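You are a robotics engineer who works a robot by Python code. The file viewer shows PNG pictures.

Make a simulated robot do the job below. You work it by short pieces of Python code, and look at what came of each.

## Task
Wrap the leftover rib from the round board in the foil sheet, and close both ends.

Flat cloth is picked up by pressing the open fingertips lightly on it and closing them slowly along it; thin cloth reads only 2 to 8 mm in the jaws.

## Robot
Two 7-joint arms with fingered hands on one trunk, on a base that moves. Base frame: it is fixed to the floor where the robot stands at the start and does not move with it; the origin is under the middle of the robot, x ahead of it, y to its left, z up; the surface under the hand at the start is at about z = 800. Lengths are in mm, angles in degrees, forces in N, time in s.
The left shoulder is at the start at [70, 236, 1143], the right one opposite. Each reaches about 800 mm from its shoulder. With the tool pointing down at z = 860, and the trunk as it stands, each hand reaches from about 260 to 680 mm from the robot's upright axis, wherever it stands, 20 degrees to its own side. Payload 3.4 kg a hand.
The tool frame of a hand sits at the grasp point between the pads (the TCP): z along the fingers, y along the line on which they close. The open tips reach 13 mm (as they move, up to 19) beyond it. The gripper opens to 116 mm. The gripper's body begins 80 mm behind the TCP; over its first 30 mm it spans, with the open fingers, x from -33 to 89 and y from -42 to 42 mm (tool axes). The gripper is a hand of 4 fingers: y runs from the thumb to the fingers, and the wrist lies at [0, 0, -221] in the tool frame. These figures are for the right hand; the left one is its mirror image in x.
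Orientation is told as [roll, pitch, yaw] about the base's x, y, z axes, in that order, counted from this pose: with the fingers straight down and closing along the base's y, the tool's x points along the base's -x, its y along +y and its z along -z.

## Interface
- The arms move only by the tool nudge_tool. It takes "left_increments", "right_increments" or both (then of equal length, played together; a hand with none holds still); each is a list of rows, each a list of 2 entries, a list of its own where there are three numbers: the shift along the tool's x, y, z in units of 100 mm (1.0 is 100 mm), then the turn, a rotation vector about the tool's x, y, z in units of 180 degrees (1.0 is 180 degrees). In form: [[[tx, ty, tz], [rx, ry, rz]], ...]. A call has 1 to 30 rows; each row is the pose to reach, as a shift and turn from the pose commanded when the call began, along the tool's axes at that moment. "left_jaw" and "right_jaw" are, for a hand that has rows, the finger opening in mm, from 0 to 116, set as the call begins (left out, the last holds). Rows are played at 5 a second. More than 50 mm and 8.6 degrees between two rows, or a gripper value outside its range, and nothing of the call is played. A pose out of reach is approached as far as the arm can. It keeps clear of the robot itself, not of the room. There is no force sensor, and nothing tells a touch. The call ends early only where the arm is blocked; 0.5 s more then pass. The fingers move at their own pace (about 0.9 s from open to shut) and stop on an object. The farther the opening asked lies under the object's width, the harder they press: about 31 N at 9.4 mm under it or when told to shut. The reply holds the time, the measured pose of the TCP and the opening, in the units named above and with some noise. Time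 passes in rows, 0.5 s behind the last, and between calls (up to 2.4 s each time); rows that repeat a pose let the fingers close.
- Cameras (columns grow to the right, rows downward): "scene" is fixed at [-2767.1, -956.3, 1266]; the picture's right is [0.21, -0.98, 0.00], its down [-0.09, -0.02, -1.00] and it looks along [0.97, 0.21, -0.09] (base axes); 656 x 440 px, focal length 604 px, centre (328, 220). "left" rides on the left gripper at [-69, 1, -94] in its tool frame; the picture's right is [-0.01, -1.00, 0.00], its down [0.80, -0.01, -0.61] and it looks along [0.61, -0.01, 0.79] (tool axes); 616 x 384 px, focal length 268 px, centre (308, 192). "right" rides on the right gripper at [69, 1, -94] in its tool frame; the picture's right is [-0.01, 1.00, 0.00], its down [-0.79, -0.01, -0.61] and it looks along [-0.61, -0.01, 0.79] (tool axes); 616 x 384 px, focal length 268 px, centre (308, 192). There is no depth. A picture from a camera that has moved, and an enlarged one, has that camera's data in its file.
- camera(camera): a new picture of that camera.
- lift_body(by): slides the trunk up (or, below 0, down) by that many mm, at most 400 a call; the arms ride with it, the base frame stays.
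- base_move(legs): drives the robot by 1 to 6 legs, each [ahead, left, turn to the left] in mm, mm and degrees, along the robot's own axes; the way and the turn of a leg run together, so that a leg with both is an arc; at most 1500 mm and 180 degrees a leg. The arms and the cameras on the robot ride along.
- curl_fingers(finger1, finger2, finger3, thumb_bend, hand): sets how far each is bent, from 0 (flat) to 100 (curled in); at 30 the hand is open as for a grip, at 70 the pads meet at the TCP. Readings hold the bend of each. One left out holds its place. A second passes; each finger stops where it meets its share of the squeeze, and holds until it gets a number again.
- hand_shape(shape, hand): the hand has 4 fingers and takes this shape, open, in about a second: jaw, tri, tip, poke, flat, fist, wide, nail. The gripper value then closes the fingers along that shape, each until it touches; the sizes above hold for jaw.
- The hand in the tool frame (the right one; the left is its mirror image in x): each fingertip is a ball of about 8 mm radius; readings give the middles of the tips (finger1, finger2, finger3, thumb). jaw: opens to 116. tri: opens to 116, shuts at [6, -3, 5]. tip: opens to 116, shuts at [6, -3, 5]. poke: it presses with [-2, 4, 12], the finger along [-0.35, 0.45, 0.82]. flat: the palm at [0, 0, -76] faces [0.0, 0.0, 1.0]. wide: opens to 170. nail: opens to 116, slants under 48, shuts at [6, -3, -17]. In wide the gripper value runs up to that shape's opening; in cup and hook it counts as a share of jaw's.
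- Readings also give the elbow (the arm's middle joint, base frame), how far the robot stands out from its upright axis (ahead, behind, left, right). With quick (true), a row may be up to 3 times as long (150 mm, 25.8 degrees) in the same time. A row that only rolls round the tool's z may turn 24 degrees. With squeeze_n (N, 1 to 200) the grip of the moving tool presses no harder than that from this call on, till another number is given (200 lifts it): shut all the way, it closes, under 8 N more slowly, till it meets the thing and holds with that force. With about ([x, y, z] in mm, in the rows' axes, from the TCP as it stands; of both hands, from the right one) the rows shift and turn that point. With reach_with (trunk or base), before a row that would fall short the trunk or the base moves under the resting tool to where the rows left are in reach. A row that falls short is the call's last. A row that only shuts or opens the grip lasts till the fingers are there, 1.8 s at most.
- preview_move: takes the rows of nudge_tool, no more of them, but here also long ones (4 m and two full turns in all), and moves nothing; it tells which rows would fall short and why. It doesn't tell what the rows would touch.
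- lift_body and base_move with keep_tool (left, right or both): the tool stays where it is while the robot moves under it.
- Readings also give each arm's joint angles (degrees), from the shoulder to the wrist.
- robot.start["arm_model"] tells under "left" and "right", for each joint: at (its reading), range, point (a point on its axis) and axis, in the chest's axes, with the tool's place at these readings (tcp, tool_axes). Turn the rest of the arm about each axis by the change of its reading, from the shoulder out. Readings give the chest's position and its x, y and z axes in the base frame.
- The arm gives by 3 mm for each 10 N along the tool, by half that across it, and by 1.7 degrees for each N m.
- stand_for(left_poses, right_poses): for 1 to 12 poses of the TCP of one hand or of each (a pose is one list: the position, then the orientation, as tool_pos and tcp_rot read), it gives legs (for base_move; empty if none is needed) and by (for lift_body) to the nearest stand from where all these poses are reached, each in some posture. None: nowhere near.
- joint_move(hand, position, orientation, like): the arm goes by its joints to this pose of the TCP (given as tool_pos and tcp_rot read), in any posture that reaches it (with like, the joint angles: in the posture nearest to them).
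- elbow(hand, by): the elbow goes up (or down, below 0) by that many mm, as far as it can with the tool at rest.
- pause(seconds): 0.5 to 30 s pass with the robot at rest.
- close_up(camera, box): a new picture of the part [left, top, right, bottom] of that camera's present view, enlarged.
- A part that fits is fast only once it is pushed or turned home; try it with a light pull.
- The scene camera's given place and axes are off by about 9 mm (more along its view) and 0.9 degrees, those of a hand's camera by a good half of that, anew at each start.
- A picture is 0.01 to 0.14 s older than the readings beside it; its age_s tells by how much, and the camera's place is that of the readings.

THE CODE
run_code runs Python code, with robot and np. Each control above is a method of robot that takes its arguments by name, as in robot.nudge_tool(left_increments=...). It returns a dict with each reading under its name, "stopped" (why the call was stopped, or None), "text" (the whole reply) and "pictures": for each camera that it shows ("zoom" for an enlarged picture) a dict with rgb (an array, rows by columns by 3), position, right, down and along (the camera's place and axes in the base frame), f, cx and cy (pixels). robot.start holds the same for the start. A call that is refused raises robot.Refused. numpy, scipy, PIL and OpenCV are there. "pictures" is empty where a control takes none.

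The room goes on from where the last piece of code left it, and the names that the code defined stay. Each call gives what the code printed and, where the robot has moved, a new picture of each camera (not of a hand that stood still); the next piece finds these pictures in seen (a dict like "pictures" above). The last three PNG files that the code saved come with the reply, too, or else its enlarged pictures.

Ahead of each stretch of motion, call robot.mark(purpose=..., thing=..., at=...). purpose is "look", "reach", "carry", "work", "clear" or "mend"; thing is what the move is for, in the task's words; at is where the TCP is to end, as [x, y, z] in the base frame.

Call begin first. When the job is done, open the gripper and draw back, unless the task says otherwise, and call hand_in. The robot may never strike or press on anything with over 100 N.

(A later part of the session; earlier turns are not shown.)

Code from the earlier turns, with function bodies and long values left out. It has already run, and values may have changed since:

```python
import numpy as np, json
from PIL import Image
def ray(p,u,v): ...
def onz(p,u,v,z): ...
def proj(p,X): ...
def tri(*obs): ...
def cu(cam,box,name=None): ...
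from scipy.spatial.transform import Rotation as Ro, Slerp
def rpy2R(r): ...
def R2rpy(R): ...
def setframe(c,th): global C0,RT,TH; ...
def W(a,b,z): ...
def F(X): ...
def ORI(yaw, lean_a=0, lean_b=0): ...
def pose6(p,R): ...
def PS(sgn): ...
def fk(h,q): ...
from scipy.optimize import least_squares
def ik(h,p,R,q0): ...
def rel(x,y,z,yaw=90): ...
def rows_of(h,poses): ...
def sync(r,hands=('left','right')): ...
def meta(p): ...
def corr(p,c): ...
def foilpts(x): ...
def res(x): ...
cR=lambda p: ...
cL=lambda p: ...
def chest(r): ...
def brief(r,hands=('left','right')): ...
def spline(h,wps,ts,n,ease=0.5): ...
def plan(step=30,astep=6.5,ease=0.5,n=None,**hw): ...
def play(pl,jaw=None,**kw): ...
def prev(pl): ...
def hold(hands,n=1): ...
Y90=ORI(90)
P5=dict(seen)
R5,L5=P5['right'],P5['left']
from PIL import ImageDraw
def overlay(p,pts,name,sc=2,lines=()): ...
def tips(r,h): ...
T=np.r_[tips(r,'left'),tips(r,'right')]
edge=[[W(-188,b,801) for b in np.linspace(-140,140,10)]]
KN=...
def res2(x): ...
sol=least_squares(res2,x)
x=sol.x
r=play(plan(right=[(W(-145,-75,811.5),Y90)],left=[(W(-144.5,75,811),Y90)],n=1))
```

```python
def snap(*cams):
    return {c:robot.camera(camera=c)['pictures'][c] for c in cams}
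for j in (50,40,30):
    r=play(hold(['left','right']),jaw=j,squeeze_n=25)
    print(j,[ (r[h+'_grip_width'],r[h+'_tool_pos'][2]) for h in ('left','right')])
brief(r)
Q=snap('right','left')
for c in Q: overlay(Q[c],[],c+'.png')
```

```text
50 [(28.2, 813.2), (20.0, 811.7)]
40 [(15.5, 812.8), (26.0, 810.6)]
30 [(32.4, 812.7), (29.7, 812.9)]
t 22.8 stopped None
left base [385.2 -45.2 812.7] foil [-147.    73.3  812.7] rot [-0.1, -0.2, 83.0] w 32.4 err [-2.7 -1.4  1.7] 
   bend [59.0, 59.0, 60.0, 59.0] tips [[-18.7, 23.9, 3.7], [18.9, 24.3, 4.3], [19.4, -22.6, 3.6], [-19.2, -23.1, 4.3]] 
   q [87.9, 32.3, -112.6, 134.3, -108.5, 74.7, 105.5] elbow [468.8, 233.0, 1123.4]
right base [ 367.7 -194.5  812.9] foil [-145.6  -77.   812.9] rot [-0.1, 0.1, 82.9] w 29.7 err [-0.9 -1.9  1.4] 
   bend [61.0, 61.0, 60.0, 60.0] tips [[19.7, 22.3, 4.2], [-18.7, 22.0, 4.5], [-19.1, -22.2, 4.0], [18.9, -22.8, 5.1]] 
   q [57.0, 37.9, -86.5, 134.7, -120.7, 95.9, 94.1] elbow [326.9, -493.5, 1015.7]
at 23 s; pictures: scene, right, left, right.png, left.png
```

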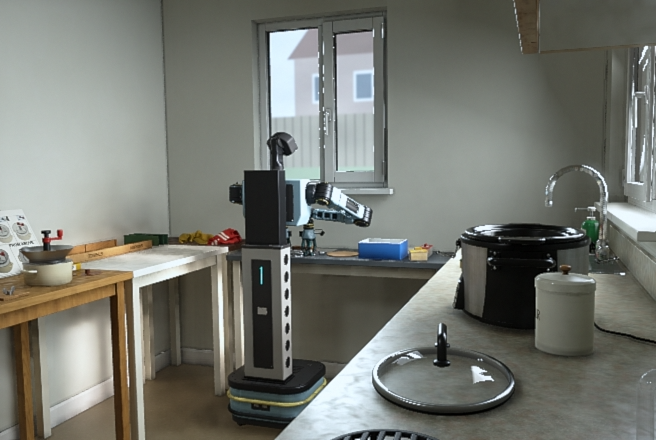

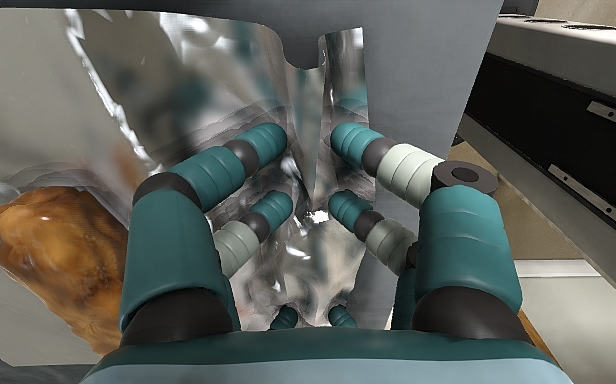

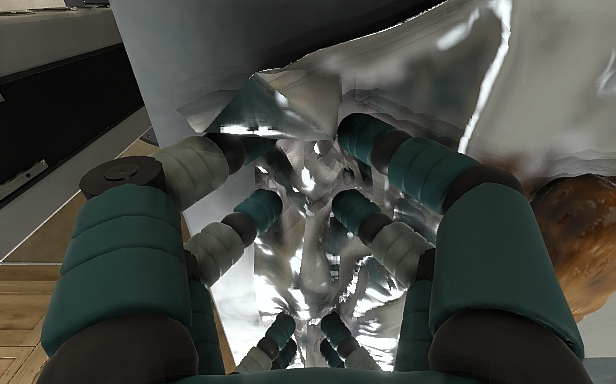

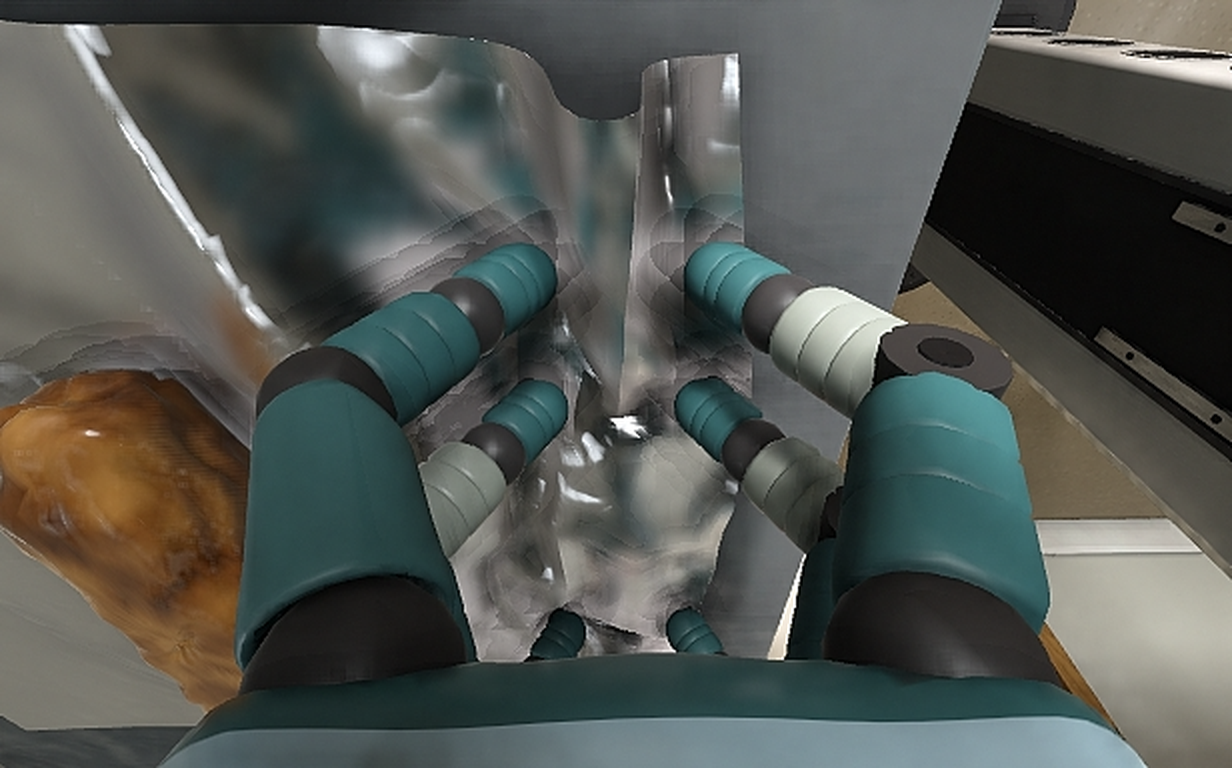

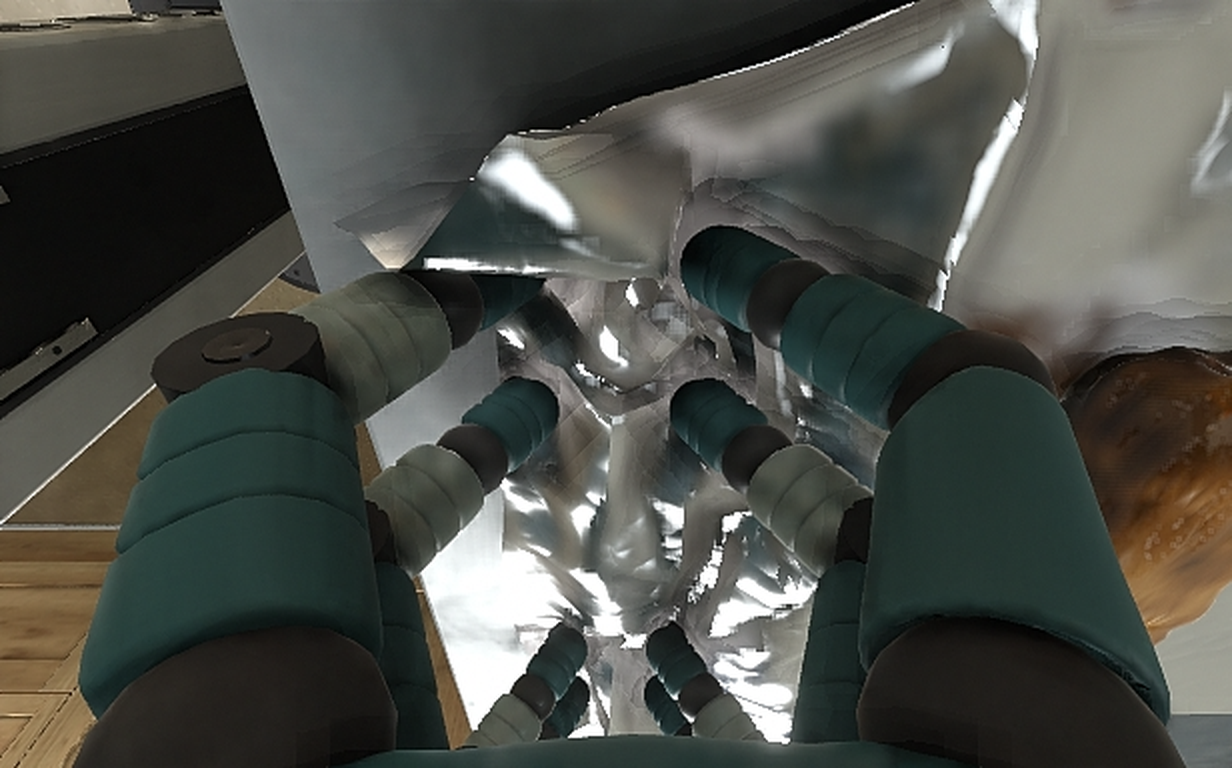

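```python
r=play({'left':[(W(-145,75,812.5),Y90)],'right':[(W(-145,-75,812.5),Y90)]},jaw=0,squeeze_n=25)
brief(r)
Q=snap('right','left')
for c in Q: overlay(Q[c],[],c+'.png')
sc=cu('scene',[285,215,365,268],'s.png')
```

```text
t 24.5 stopped None
left base [385.3 -44.7 812.6] foil [-147.    73.8  812.6] rot [0.0, -0.1, 83.0] w 13.5 err [-2.1 -0.9  0.1] 
   bend [72.0, 71.0, 71.0, 67.0] tips [[-19.6, 5.3, 1.8], [18.7, 7.3, 1.4], [19.0, -6.6, 0.2], [-19.8, -8.8, 1.6]] 
   q [87.9, 32.5, -112.7, 134.6, -108.6, 74.7, 105.6] elbow [471.8, 235.1, 1126.0]
right base [ 367.4 -192.3  810.6] foil [-146.2  -74.9  810.6] rot [0.1, 0.1, 82.8] w 13.5 err [-1.2  0.3 -1.9] 
   bend [72.0, 71.0, 71.0, 66.0] tips [[18.7, 4.9, 1.0], [-18.3, 7.0, 1.1], [-18.9, -7.0, 1.0], [18.9, -8.3, 2.1]] 
   q [56.8, 37.9, -86.8, 134.6, -120.9, 95.6, 94.2] elbow [326.3, -491.4, 1020.8]
at 26 s; pictures: scene, right, left, right.png, left.png, s.png
```

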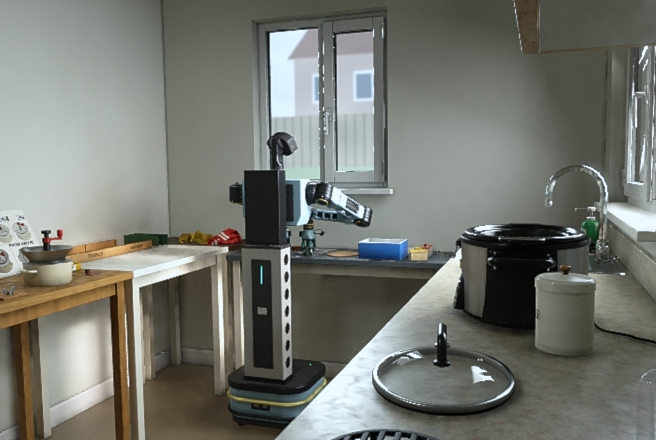

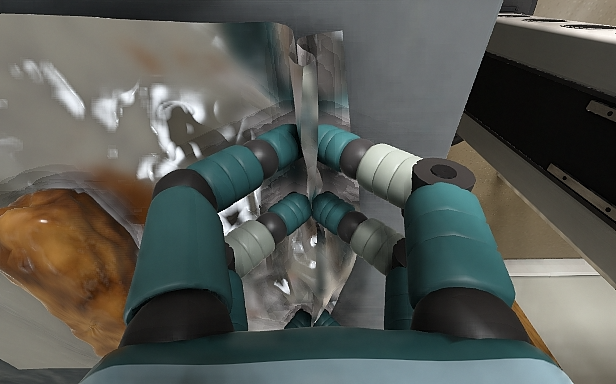

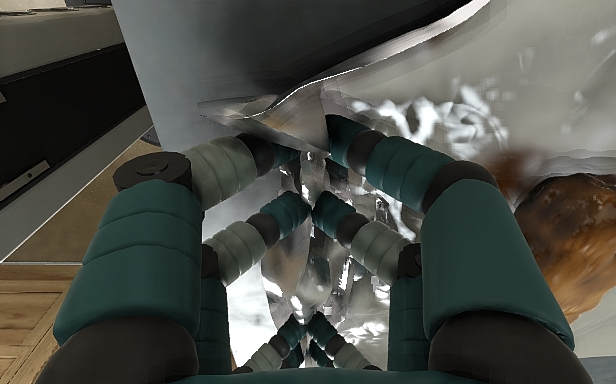

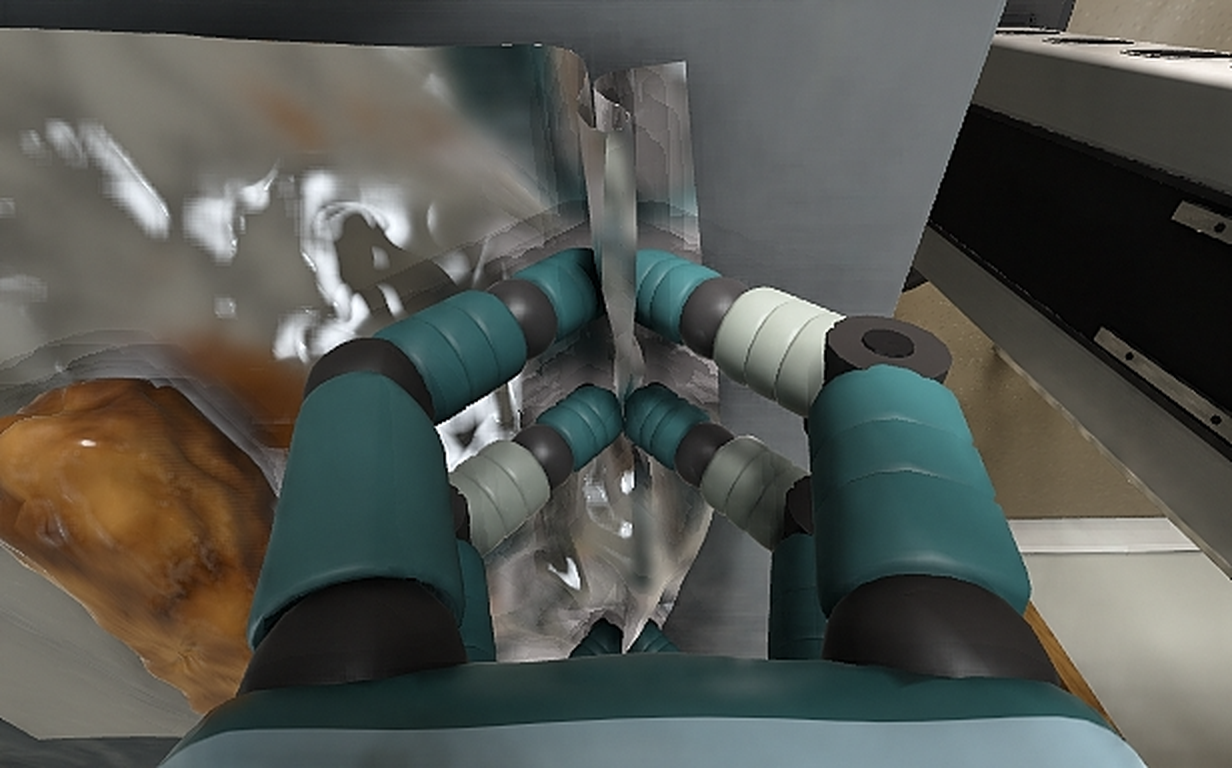

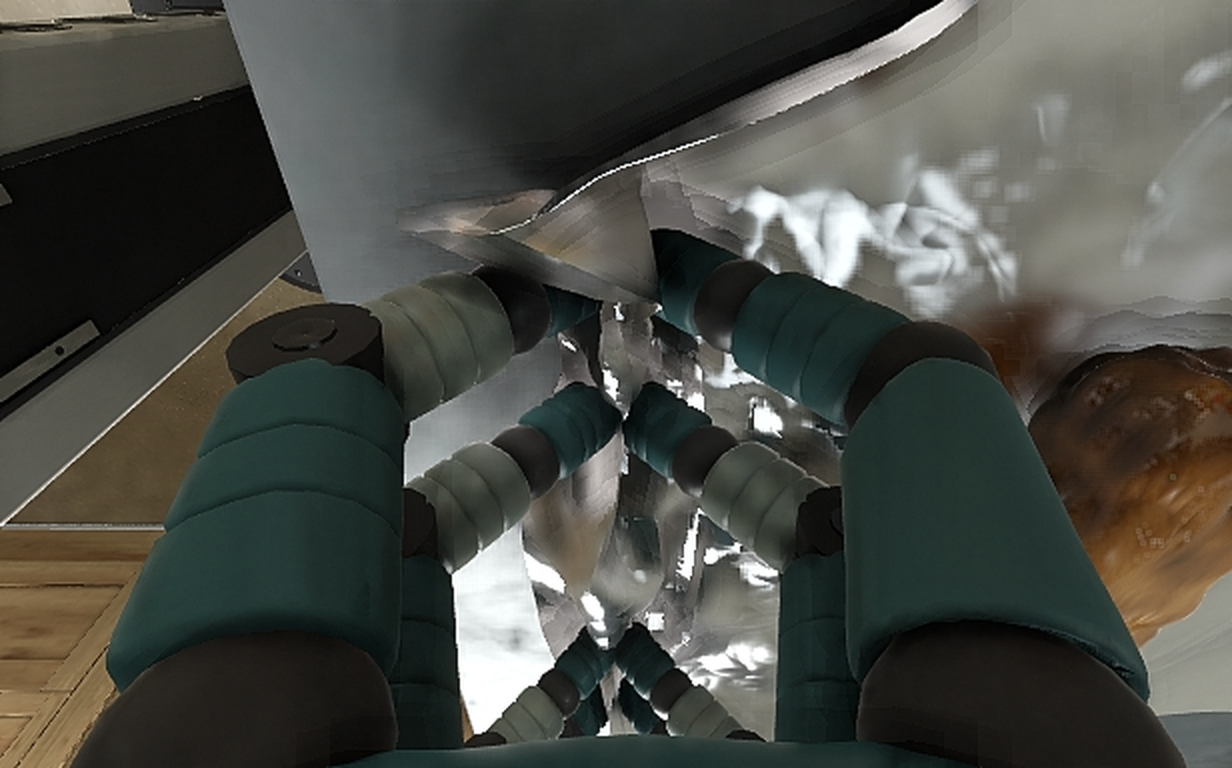

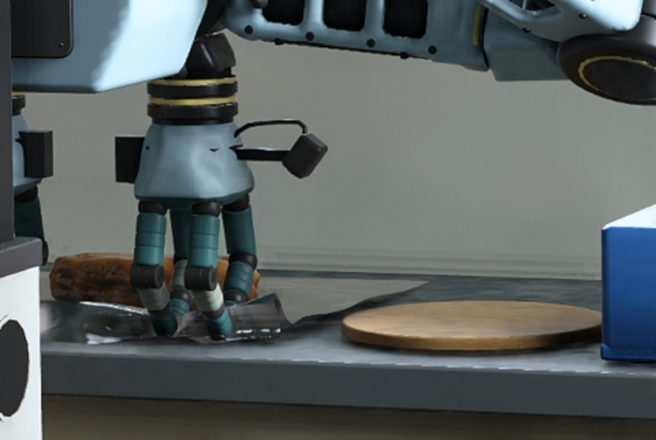

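```python
def ribmodel(a,b,yaw=0,L=153,Wd=45,H=36,z0=801.5):
    lines=[];Rr=Ro.from_euler('z',yaw,degrees=True).as_matrix()
    for t in (-0.99,-0.92,-0.75,-0.4,0,0.4,0.75,0.92,0.99):
        k=(1-abs(t)**5)**(1/3.);ph=np.linspace(0,2*np.pi,25)
        se=lambda c:np.sign(c)*np.abs(c)**(2/3.)
        pts=np.stack([k*Wd/2*se(np.cos(ph)),np.full(25,t*L/2),k*H/2*se(np.sin(ph))],1)@Rr.T+[a,b,z0+H/2]
        lines.append([W(*p) for p in pts])
    return lines
overlay(cR(Q['right']),[],'a.png',lines=ribmodel(-25,3));overlay(cL(Q['left']),[],'b.png',lines=ribmodel(-25,3))
overlay(cR(R5),[],'c.png',lines=ribmodel(0,3))
```

```text
at 26 s; pictures: a.png, b.png, c.png
```

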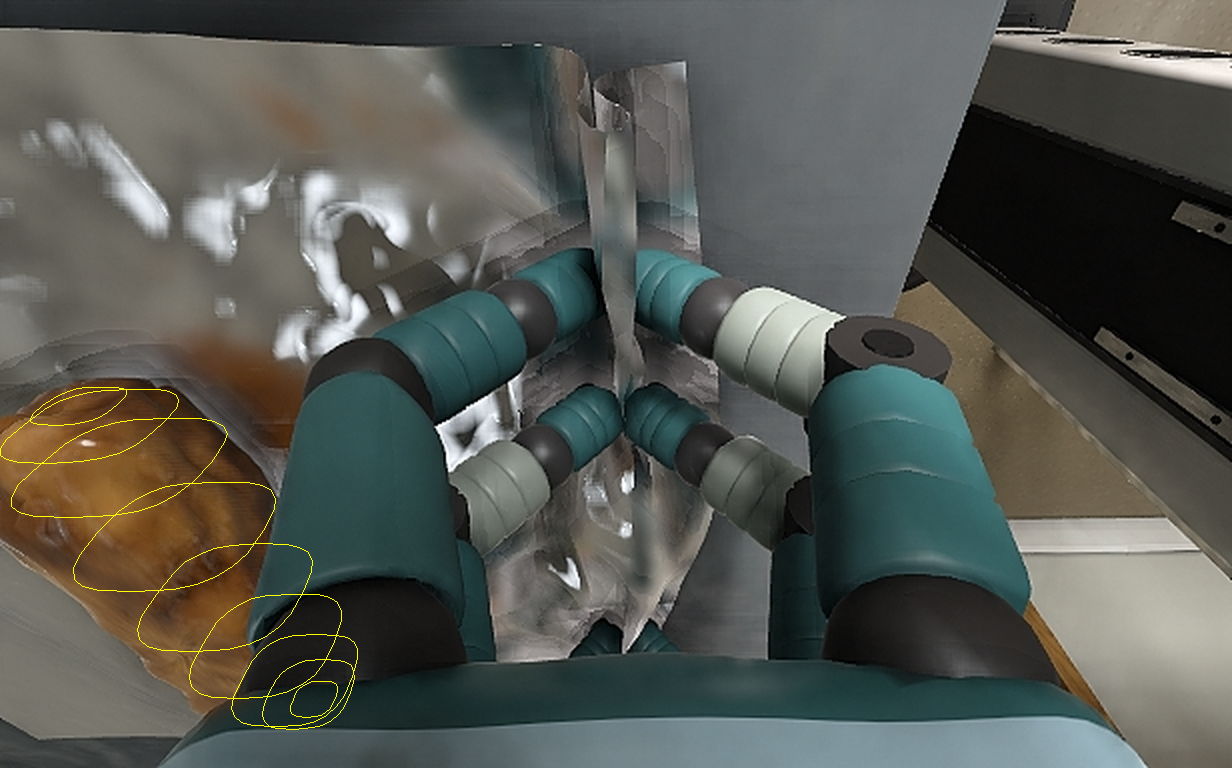

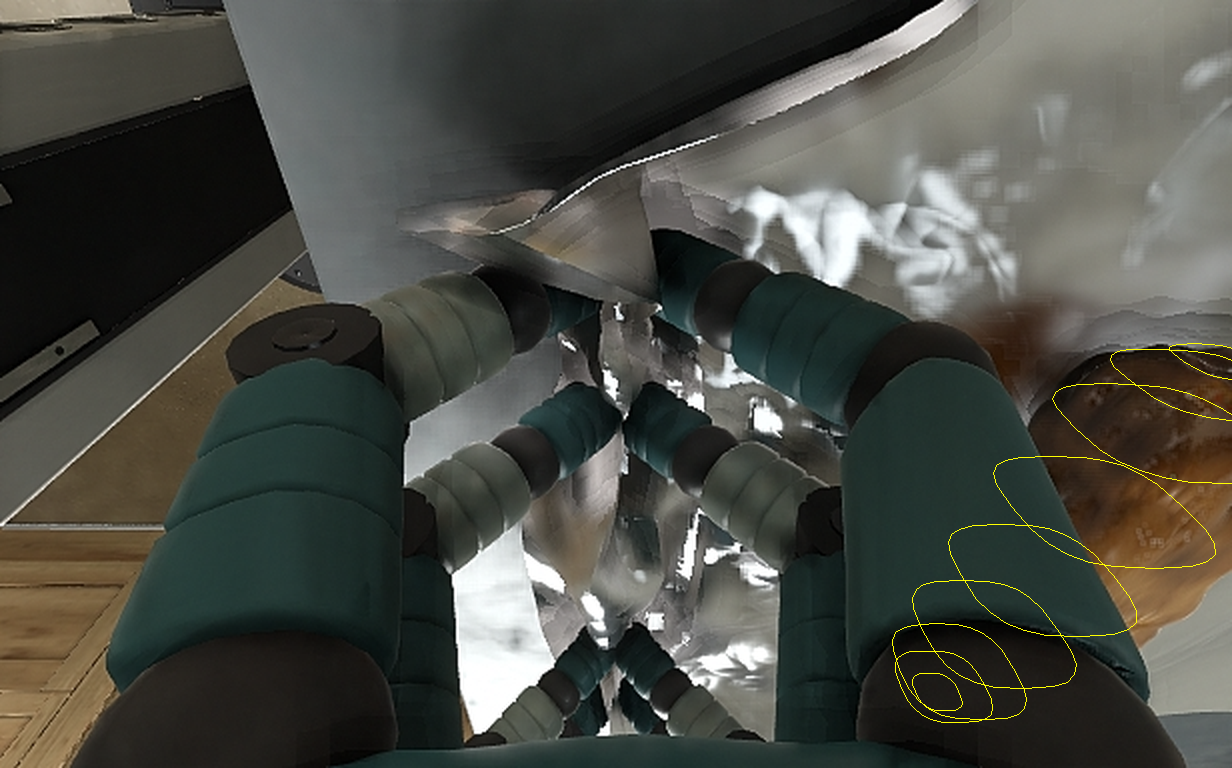

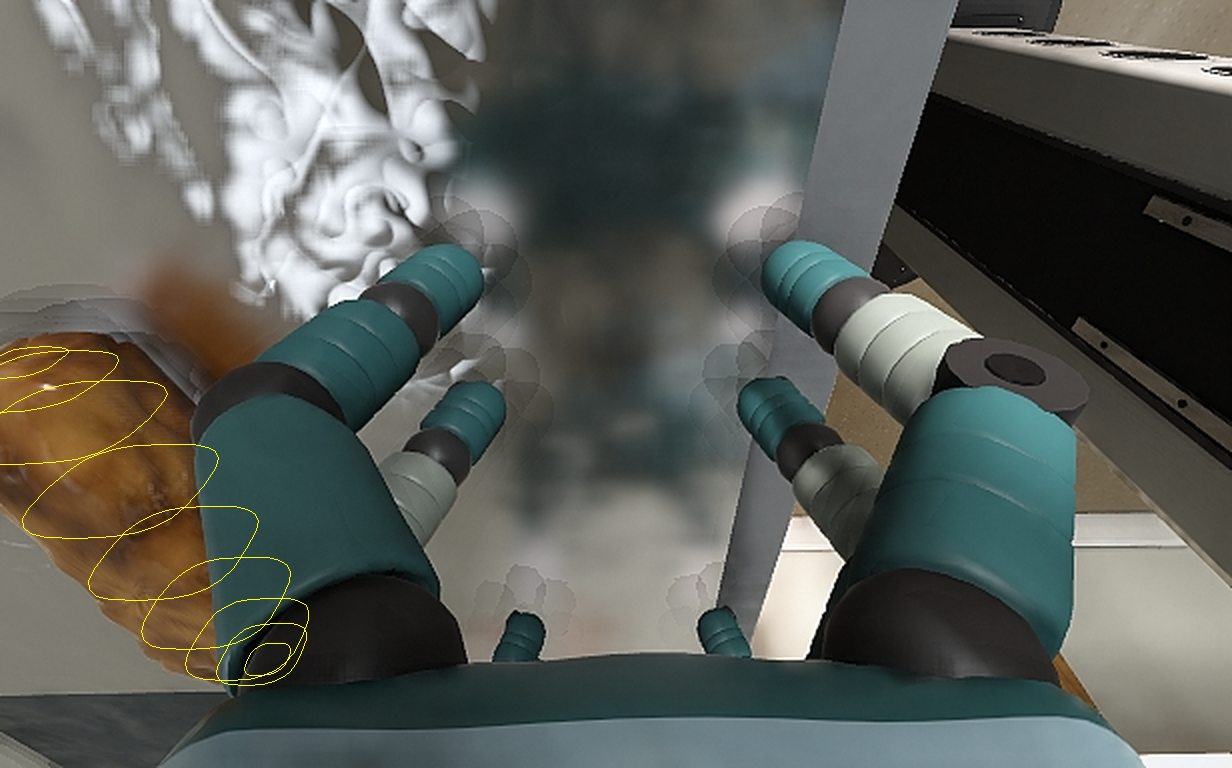

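```python
robot.mark(purpose='work',thing='fold the near side of the foil over the rib',at=W(20,-75,835).tolist())
def both(pts,bw=75,R=None,bc=0):
    R=Y90 if R is None else R
    return {'left':[(W(a,bc+bw,z),R) for a,z in pts],'right':[(W(a,bc-bw,z),R) for a,z in pts]}
arc=[(-143,828),(-131,855),(-110,882),(-80,900),(-50,905)]
pl=plan(step=17,ease=0.3,**both(arc))
print(len(pl['left']),prev(pl))
r=play(pl);brief(r)
Q=snap('right','left')
for c in Q: overlay(Q[c],[],c+'.png')
sc=cu('scene',[285,215,365,268],'s.png')
```

```text
9 every row is in reach
left fingertips at the last pose, as now bent (base frame): [[476.0, -36.0, 904.0], [471.0, -74.0, 904.0], [485.0, -76.0, 904.0], [492.0, -38.0, 903.0]]
right fingertips at the last pose, as now bent (base frame): [[455.0, -223.0, 904.0], [458.0, -185.0, 904.0], [472.0, -187.0, 904.0], [469.0, -225.0, 903.0]]
t 27.9 stopped None
left base [478.8 -55.4 905.4] foil [-52.9  74.9 905.4] rot [0.1, -0.1, 83.0] w 13.2 err [-2.9  0.3  0.4] 
   bend [72.0, 71.0, 71.0, 67.0] tips [[-19.6, 5.3, 1.8], [18.7, 7.3, 1.4], [19.0, -6.6, 0.2], [-19.8, -8.8, 1.6]] 
   q [97.5, 35.3, -100.0, 121.6, -87.8, 82.1, 86.1] elbow [465.0, 244.0, 1168.5]
right base [ 464.7 -205.5  904.4] foil [-48.  -75.8 904.4] rot [0.2, 0.1, 82.8] w 13.5 err [ 1.9 -1.  -0.6] 
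   bend [72.0, 71.0, 71.0, 66.0] tips [[18.7, 4.9, 1.0], [-18.3, 7.0, 1.1], [-18.9, -7.0, 1.0], [18.9, -8.3, 2.1]] 
   q [72.4, 35.0, -75.9, 120.9, -100.5, 100.5, 82.9] elbow [361.1, -489.0, 1078.7]
at 28 s; pictures: scene, right, left, right.png, left.png, s.png
```

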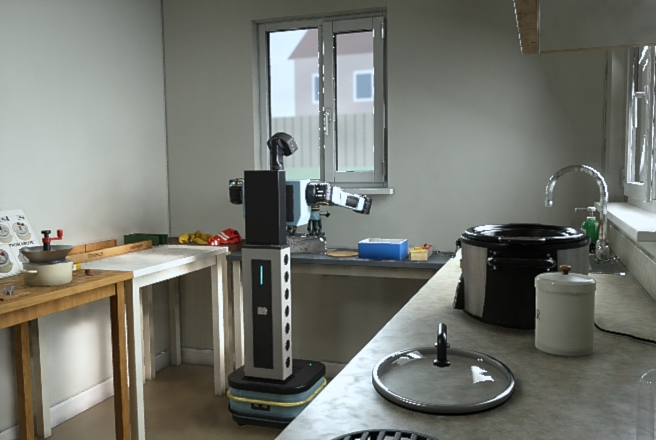

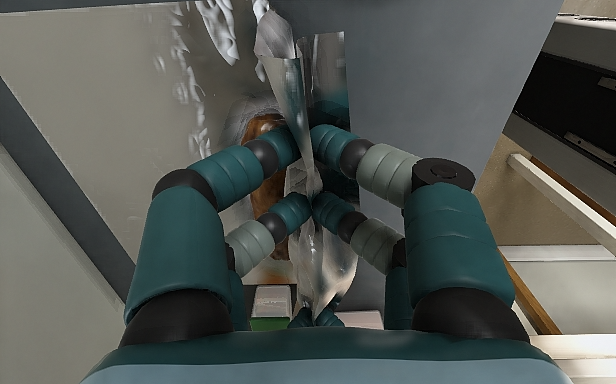

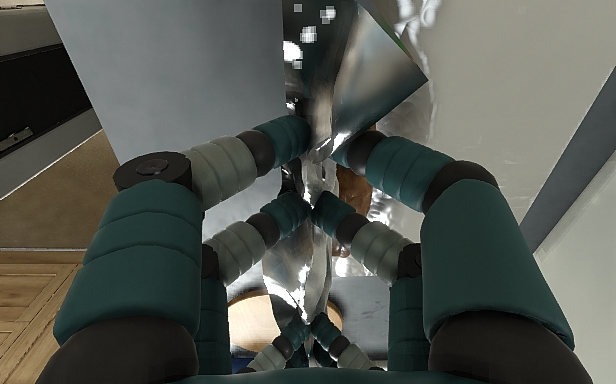

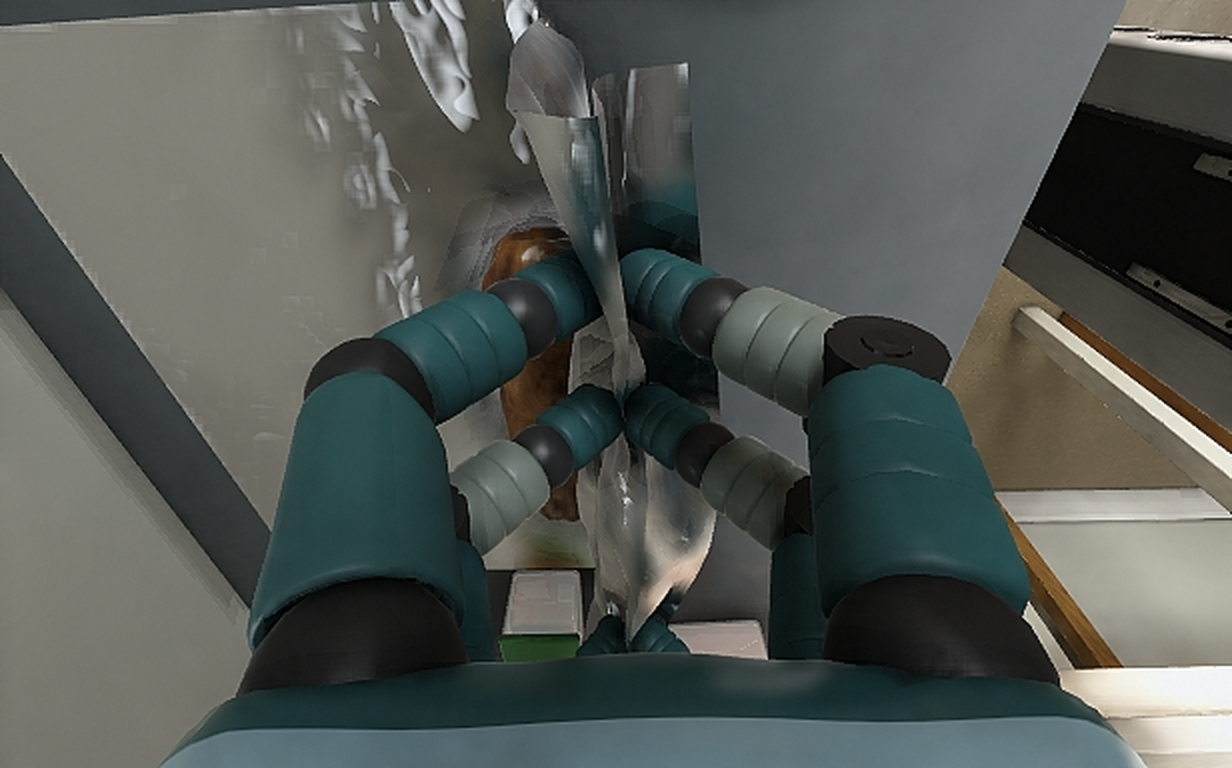

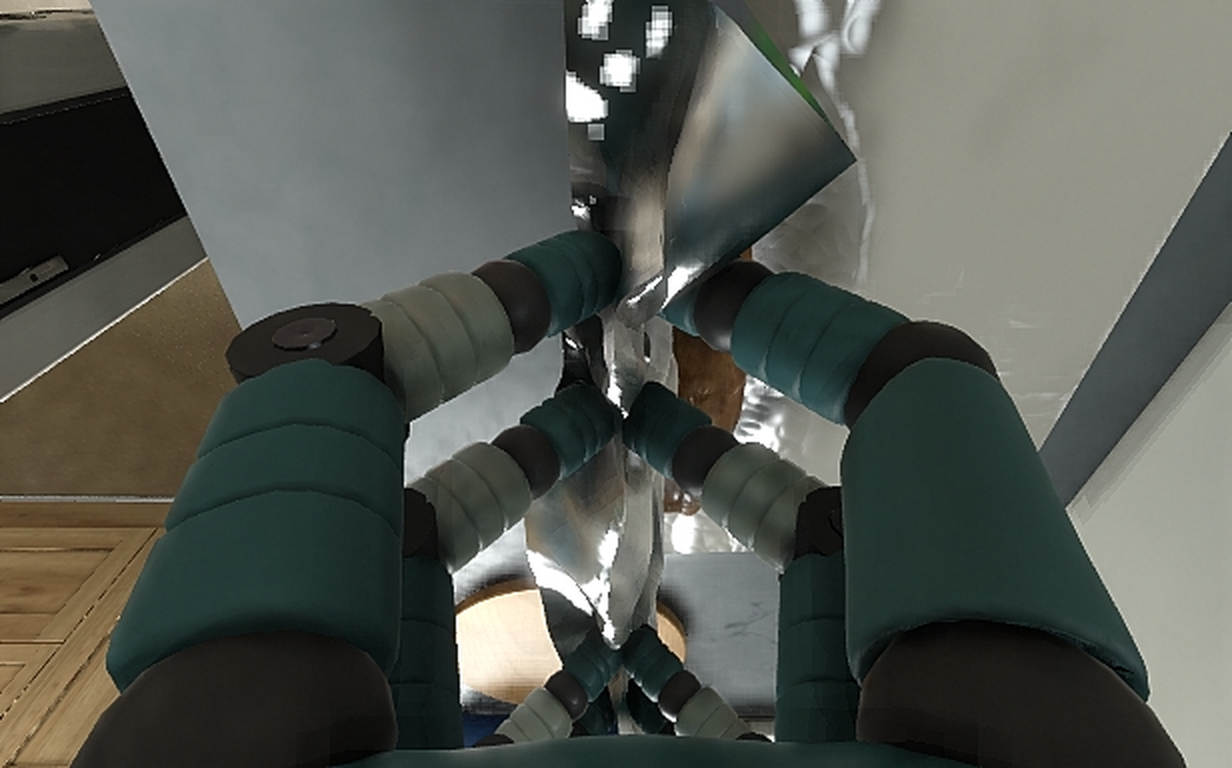

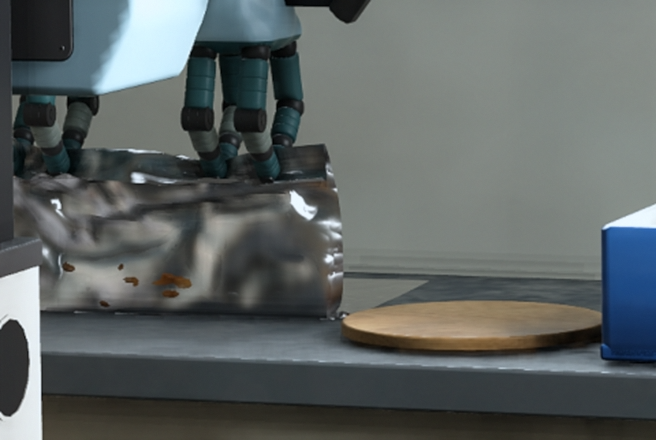

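```python
print('far edge',[F(onz(cR(Q['right']),u/2,v/2,801)) for u,v in [(0,155),(265,525)]],[F(onz(cL(Q['left']),u/2,v/2,801)) for u,v in [(1232,135),(1045,448)]])
print('side edges',[F(onz(cR(Q['right']),u/2,v/2,801)) for u,v in [(0,25),(380,3),(490,569),(590,568)]],[F(onz(cL(Q['left']),u/2,v/2,801)) for u,v in [(670,553),(835,552)]])
overlay(cR(Q['right']),[],'a.png',lines=ribmodel(-20,2,Wd=47,H=38));overlay(cL(Q['left']),[],'b.png',lines=ribmodel(-20,2,Wd=47,H=38))
```

```text
far edge [array([171.1, -96.5, 801. ]), array([160.9, 113.1, 801. ])] [array([163.4,  97.5, 801. ]), array([174.8, -54.4, 801. ])]
side edges [array([ 144.3, -135. ,  801. ]), array([  24.6, -140.4,  801. ]), array([ 34.2, 161.8, 801. ]), array([-31.2, 162.4, 801. ])] [array([ -14.6, -145.1,  801. ]), array([  88.1, -144.3,  801. ])]
at 28 s; pictures: a.png, b.png
```

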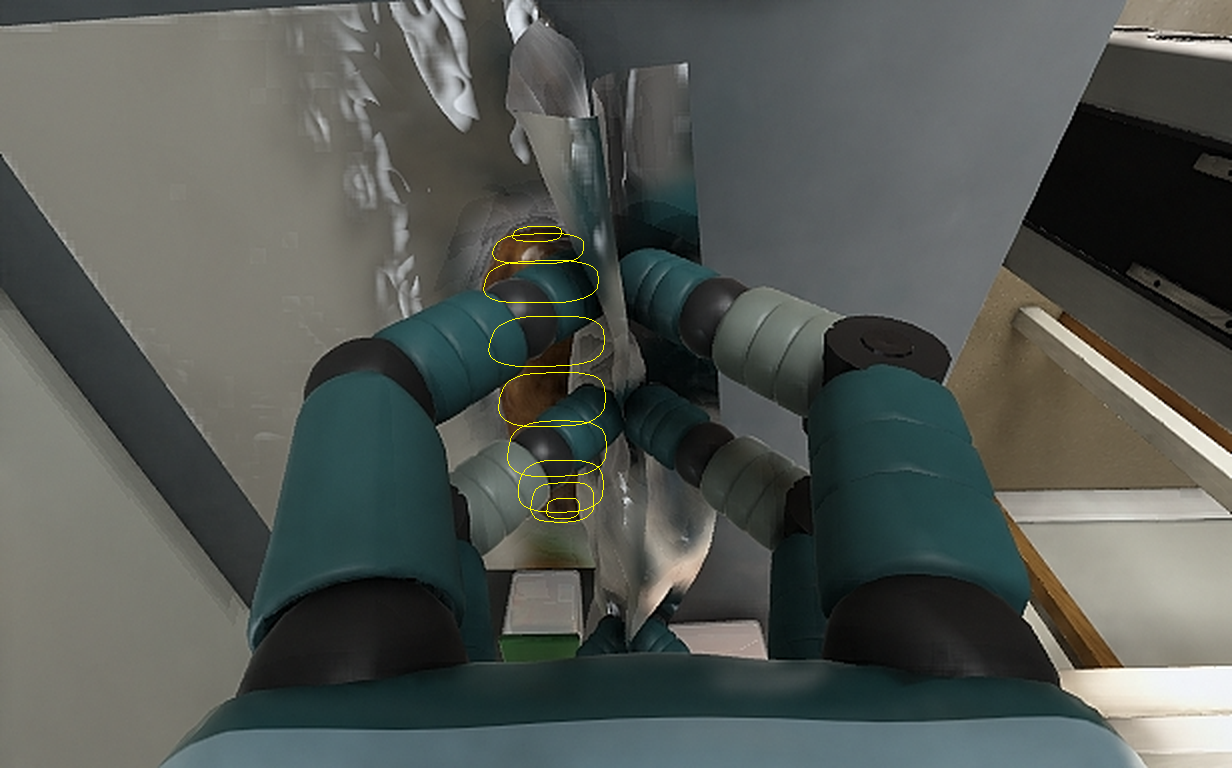

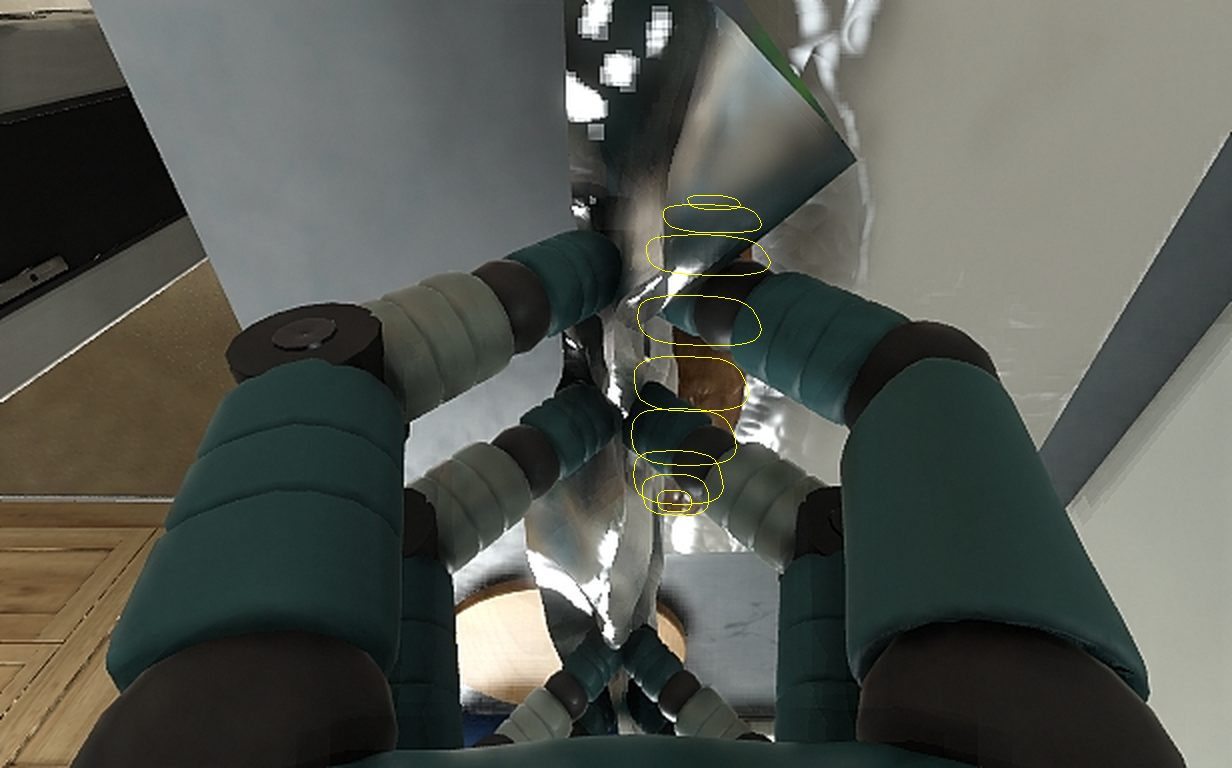

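```python
arc=[(-24,904),(1,892),(18,872),(24,851),(20,835)]
pl=plan(step=17,ease=0.3,**both(arc))
r=play(pl);brief(r)
def look(box=[285,215,365,268]):
    global Q,SC
    Q=snap('right','left')
    for c in Q: overlay(Q[c],[],c+'.png')
    SC=cu('scene',box,'s.png')
look()
```

```text
t 30.3 stopped None
left base [549.9 -65.9 837.2] foil [ 19.   73.4 837.2] rot [0.1, -0.1, 83.2] w 13.2 err [-1.2 -1.4  2.2] 
   bend [72.0, 71.0, 71.0, 67.0] tips [[-19.6, 5.3, 1.8], [18.7, 7.3, 1.4], [19.0, -6.6, 0.2], [-19.8, -8.8, 1.6]] 
   q [89.3, 29.7, -104.0, 103.0, -94.1, 76.3, 74.5] elbow [474.0, 221.6, 1132.8]
right base [ 533.6 -212.7  833.6] foil [ 21.2 -74.3 833.6] rot [0.1, 0.1, 82.8] w 13.5 err [ 1.3  0.6 -1.4] 
   bend [72.0, 71.0, 71.0, 66.0] tips [[18.7, 4.9, 1.0], [-18.3, 7.0, 1.1], [-18.9, -7.0, 1.0], [18.9, -8.3, 2.1]] 
   q [68.4, 30.7, -80.8, 102.5, -108.5, 91.8, 69.8] elbow [368.3, -468.7, 1057.6]
at 30 s; pictures: scene, right, left, right.png, left.png, s.png
```

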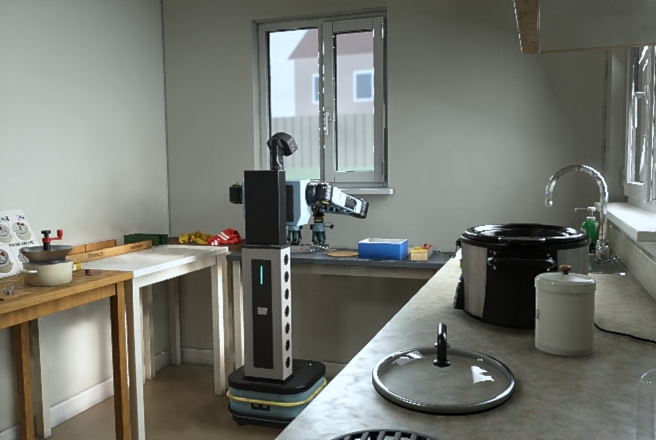

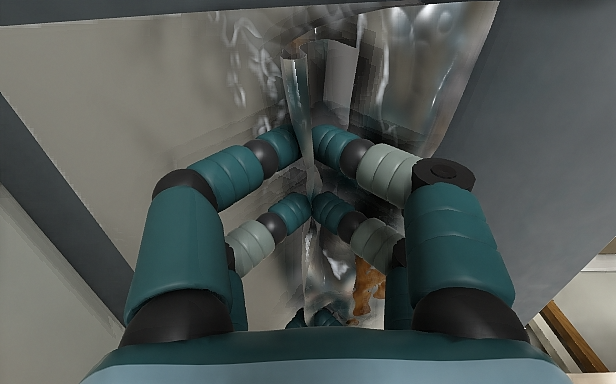

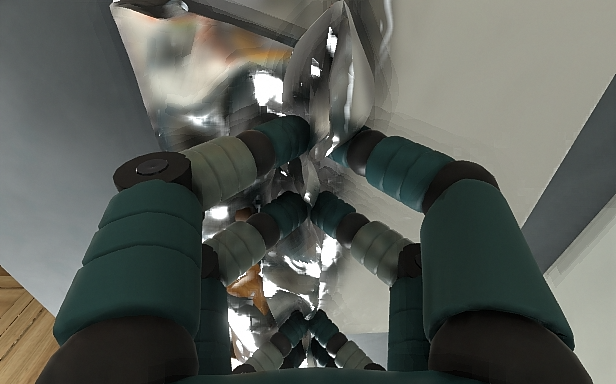

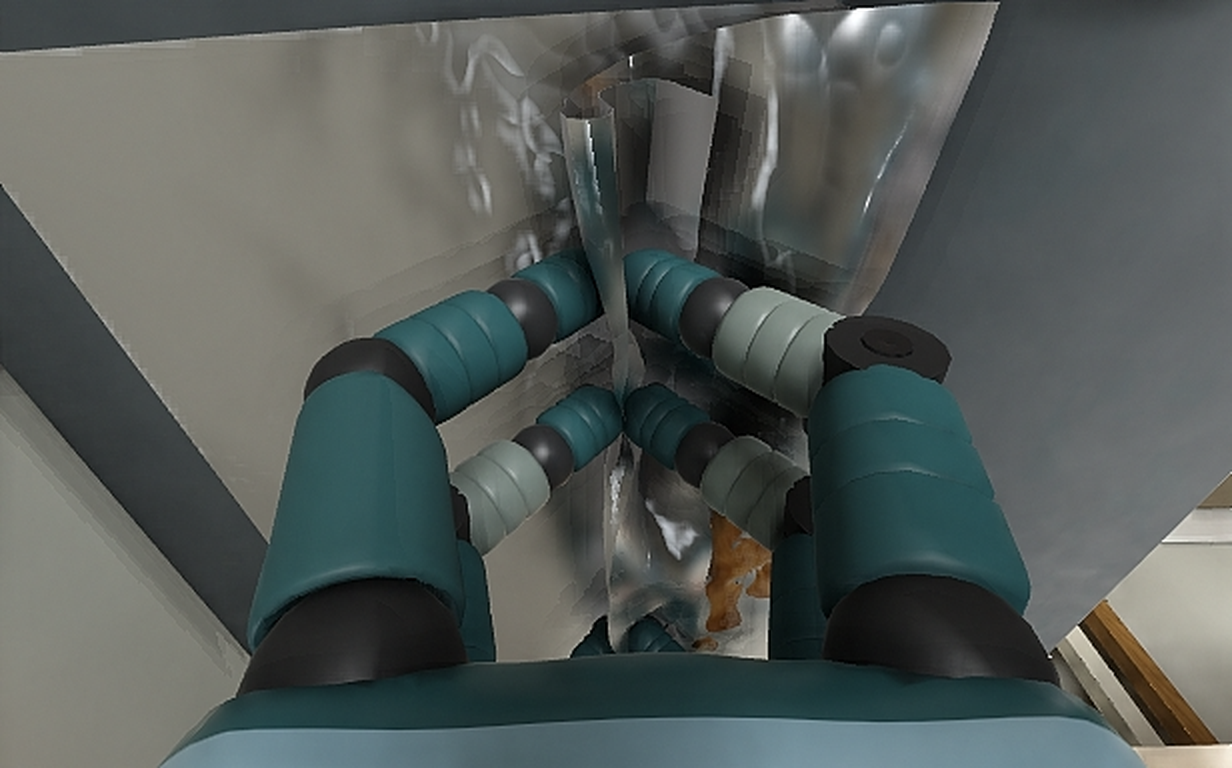

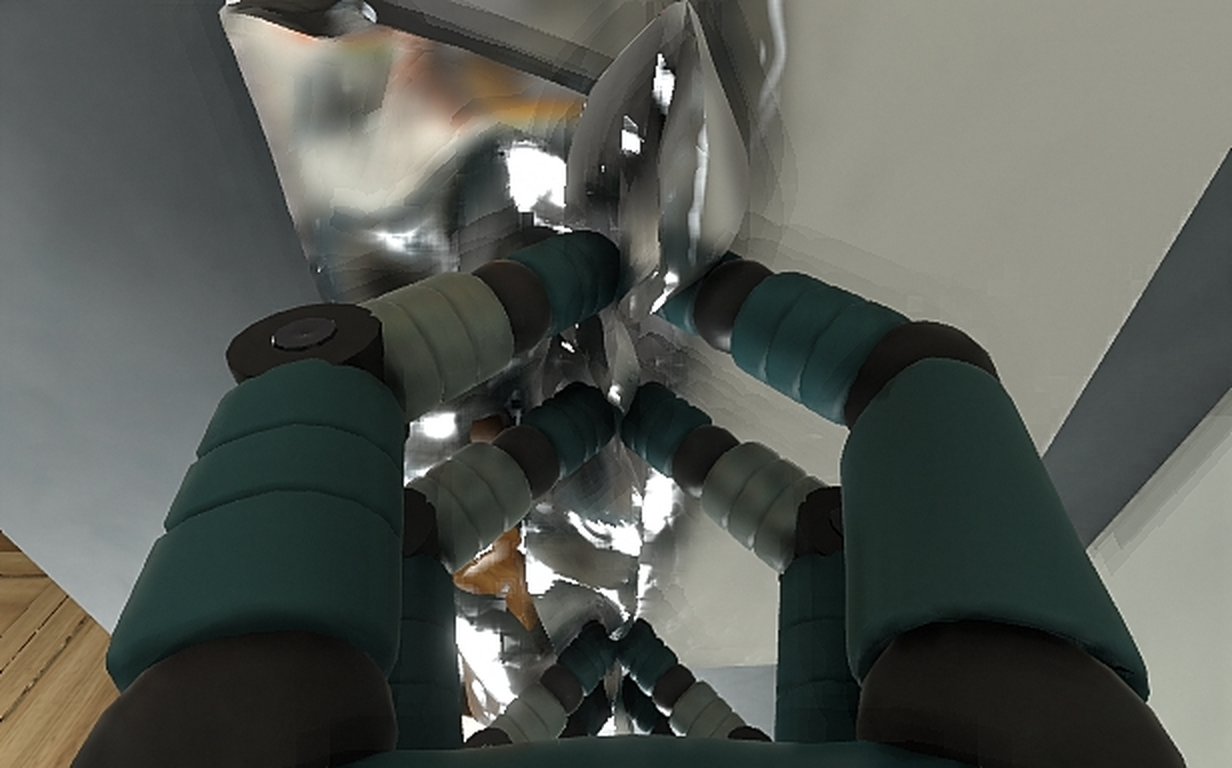

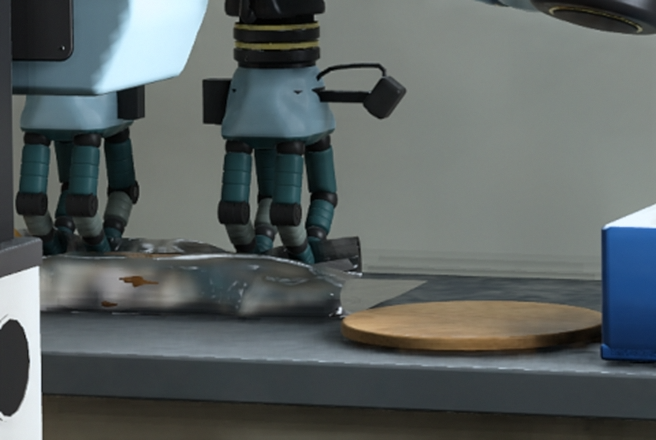

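```python
robot.mark(purpose='work',thing='press the first flap round the rib and draw the parcel clear of the window sill',at=W(-90,-72,820).tolist())
pl=plan(n=3,ease=0.3,**both([(22,846),(20,860)]))
r=play(pl,jaw=20,squeeze_n=12);brief(r)
pl=plan(n=4,ease=0.3,**both([(5,861),(-12,854)],bw=72,bc=2))
r=play(pl,jaw=84);brief(r)
look()
```

```text
t 31.4 stopped None
left base [550.2 -65.5 862.1] foil [ 19.2  73.9 862.1] rot [0.0, -0.1, 83.2] w 21.5 err [-0.9 -1.   2.1] 
   bend [63.0, 63.0, 63.0, 62.0] tips [[-19.0, 18.4, 4.2], [19.1, 18.4, 3.5], [18.8, -17.9, 4.4], [-19.2, -17.2, 4.1]] 
   q [92.4, 30.5, -103.1, 104.3, -91.1, 78.0, 74.3] elbow [474.9, 225.8, 1149.7]
right base [ 533.  -214.   859.1] foil [ 20.8 -75.6 859.1] rot [0.0, 0.1, 82.7] w 21.0 err [ 0.7 -0.7 -0.9] 
   bend [63.0, 63.0, 63.0, 63.0] tips [[18.5, 18.9, 3.6], [-19.4, 18.4, 4.0], [-19.6, -19.4, 5.5], [19.2, -18.0, 4.3]] 
   q [70.4, 31.1, -79.0, 104.1, -106.2, 94.5, 70.5] elbow [369.8, -472.0, 1068.7]
t 32.7 stopped None
left base [517.3 -61.5 856.3] foil [-13.9  73.7 856.3] rot [0.0, 0.0, 83.0] w 83.1 err [-1.9 -0.1  2.3] 
   bend [41.0, 41.0, 41.0, 42.0] tips [[-18.8, 50.2, 4.9], [18.8, 50.4, 4.7], [18.5, -50.0, 5.1], [-18.8, -50.2, 5.1]] 
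   q [92.0, 32.2, -104.0, 111.7, -93.5, 77.4, 80.2] elbow [472.2, 232.1, 1146.5]
right base [ 501.4 -204.5  853.4] foil [-11.8 -70.2 853.4] rot [0.0, 0.1, 82.7] w 83.4 err [ 0.2 -0.2 -0.6] 
   bend [41.0, 41.0, 42.0, 41.0] tips [[19.0, 50.2, 4.6], [-18.9, 50.0, 4.3], [-18.7, -48.8, 5.1], [18.9, -48.9, 5.0]] 
   q [68.8, 32.5, -79.9, 110.8, -107.4, 94.7, 75.9] elbow [363.1, -476.1, 1061.6]
at 33 s; pictures: scene, right, left, right.png, left.png, s.png
```

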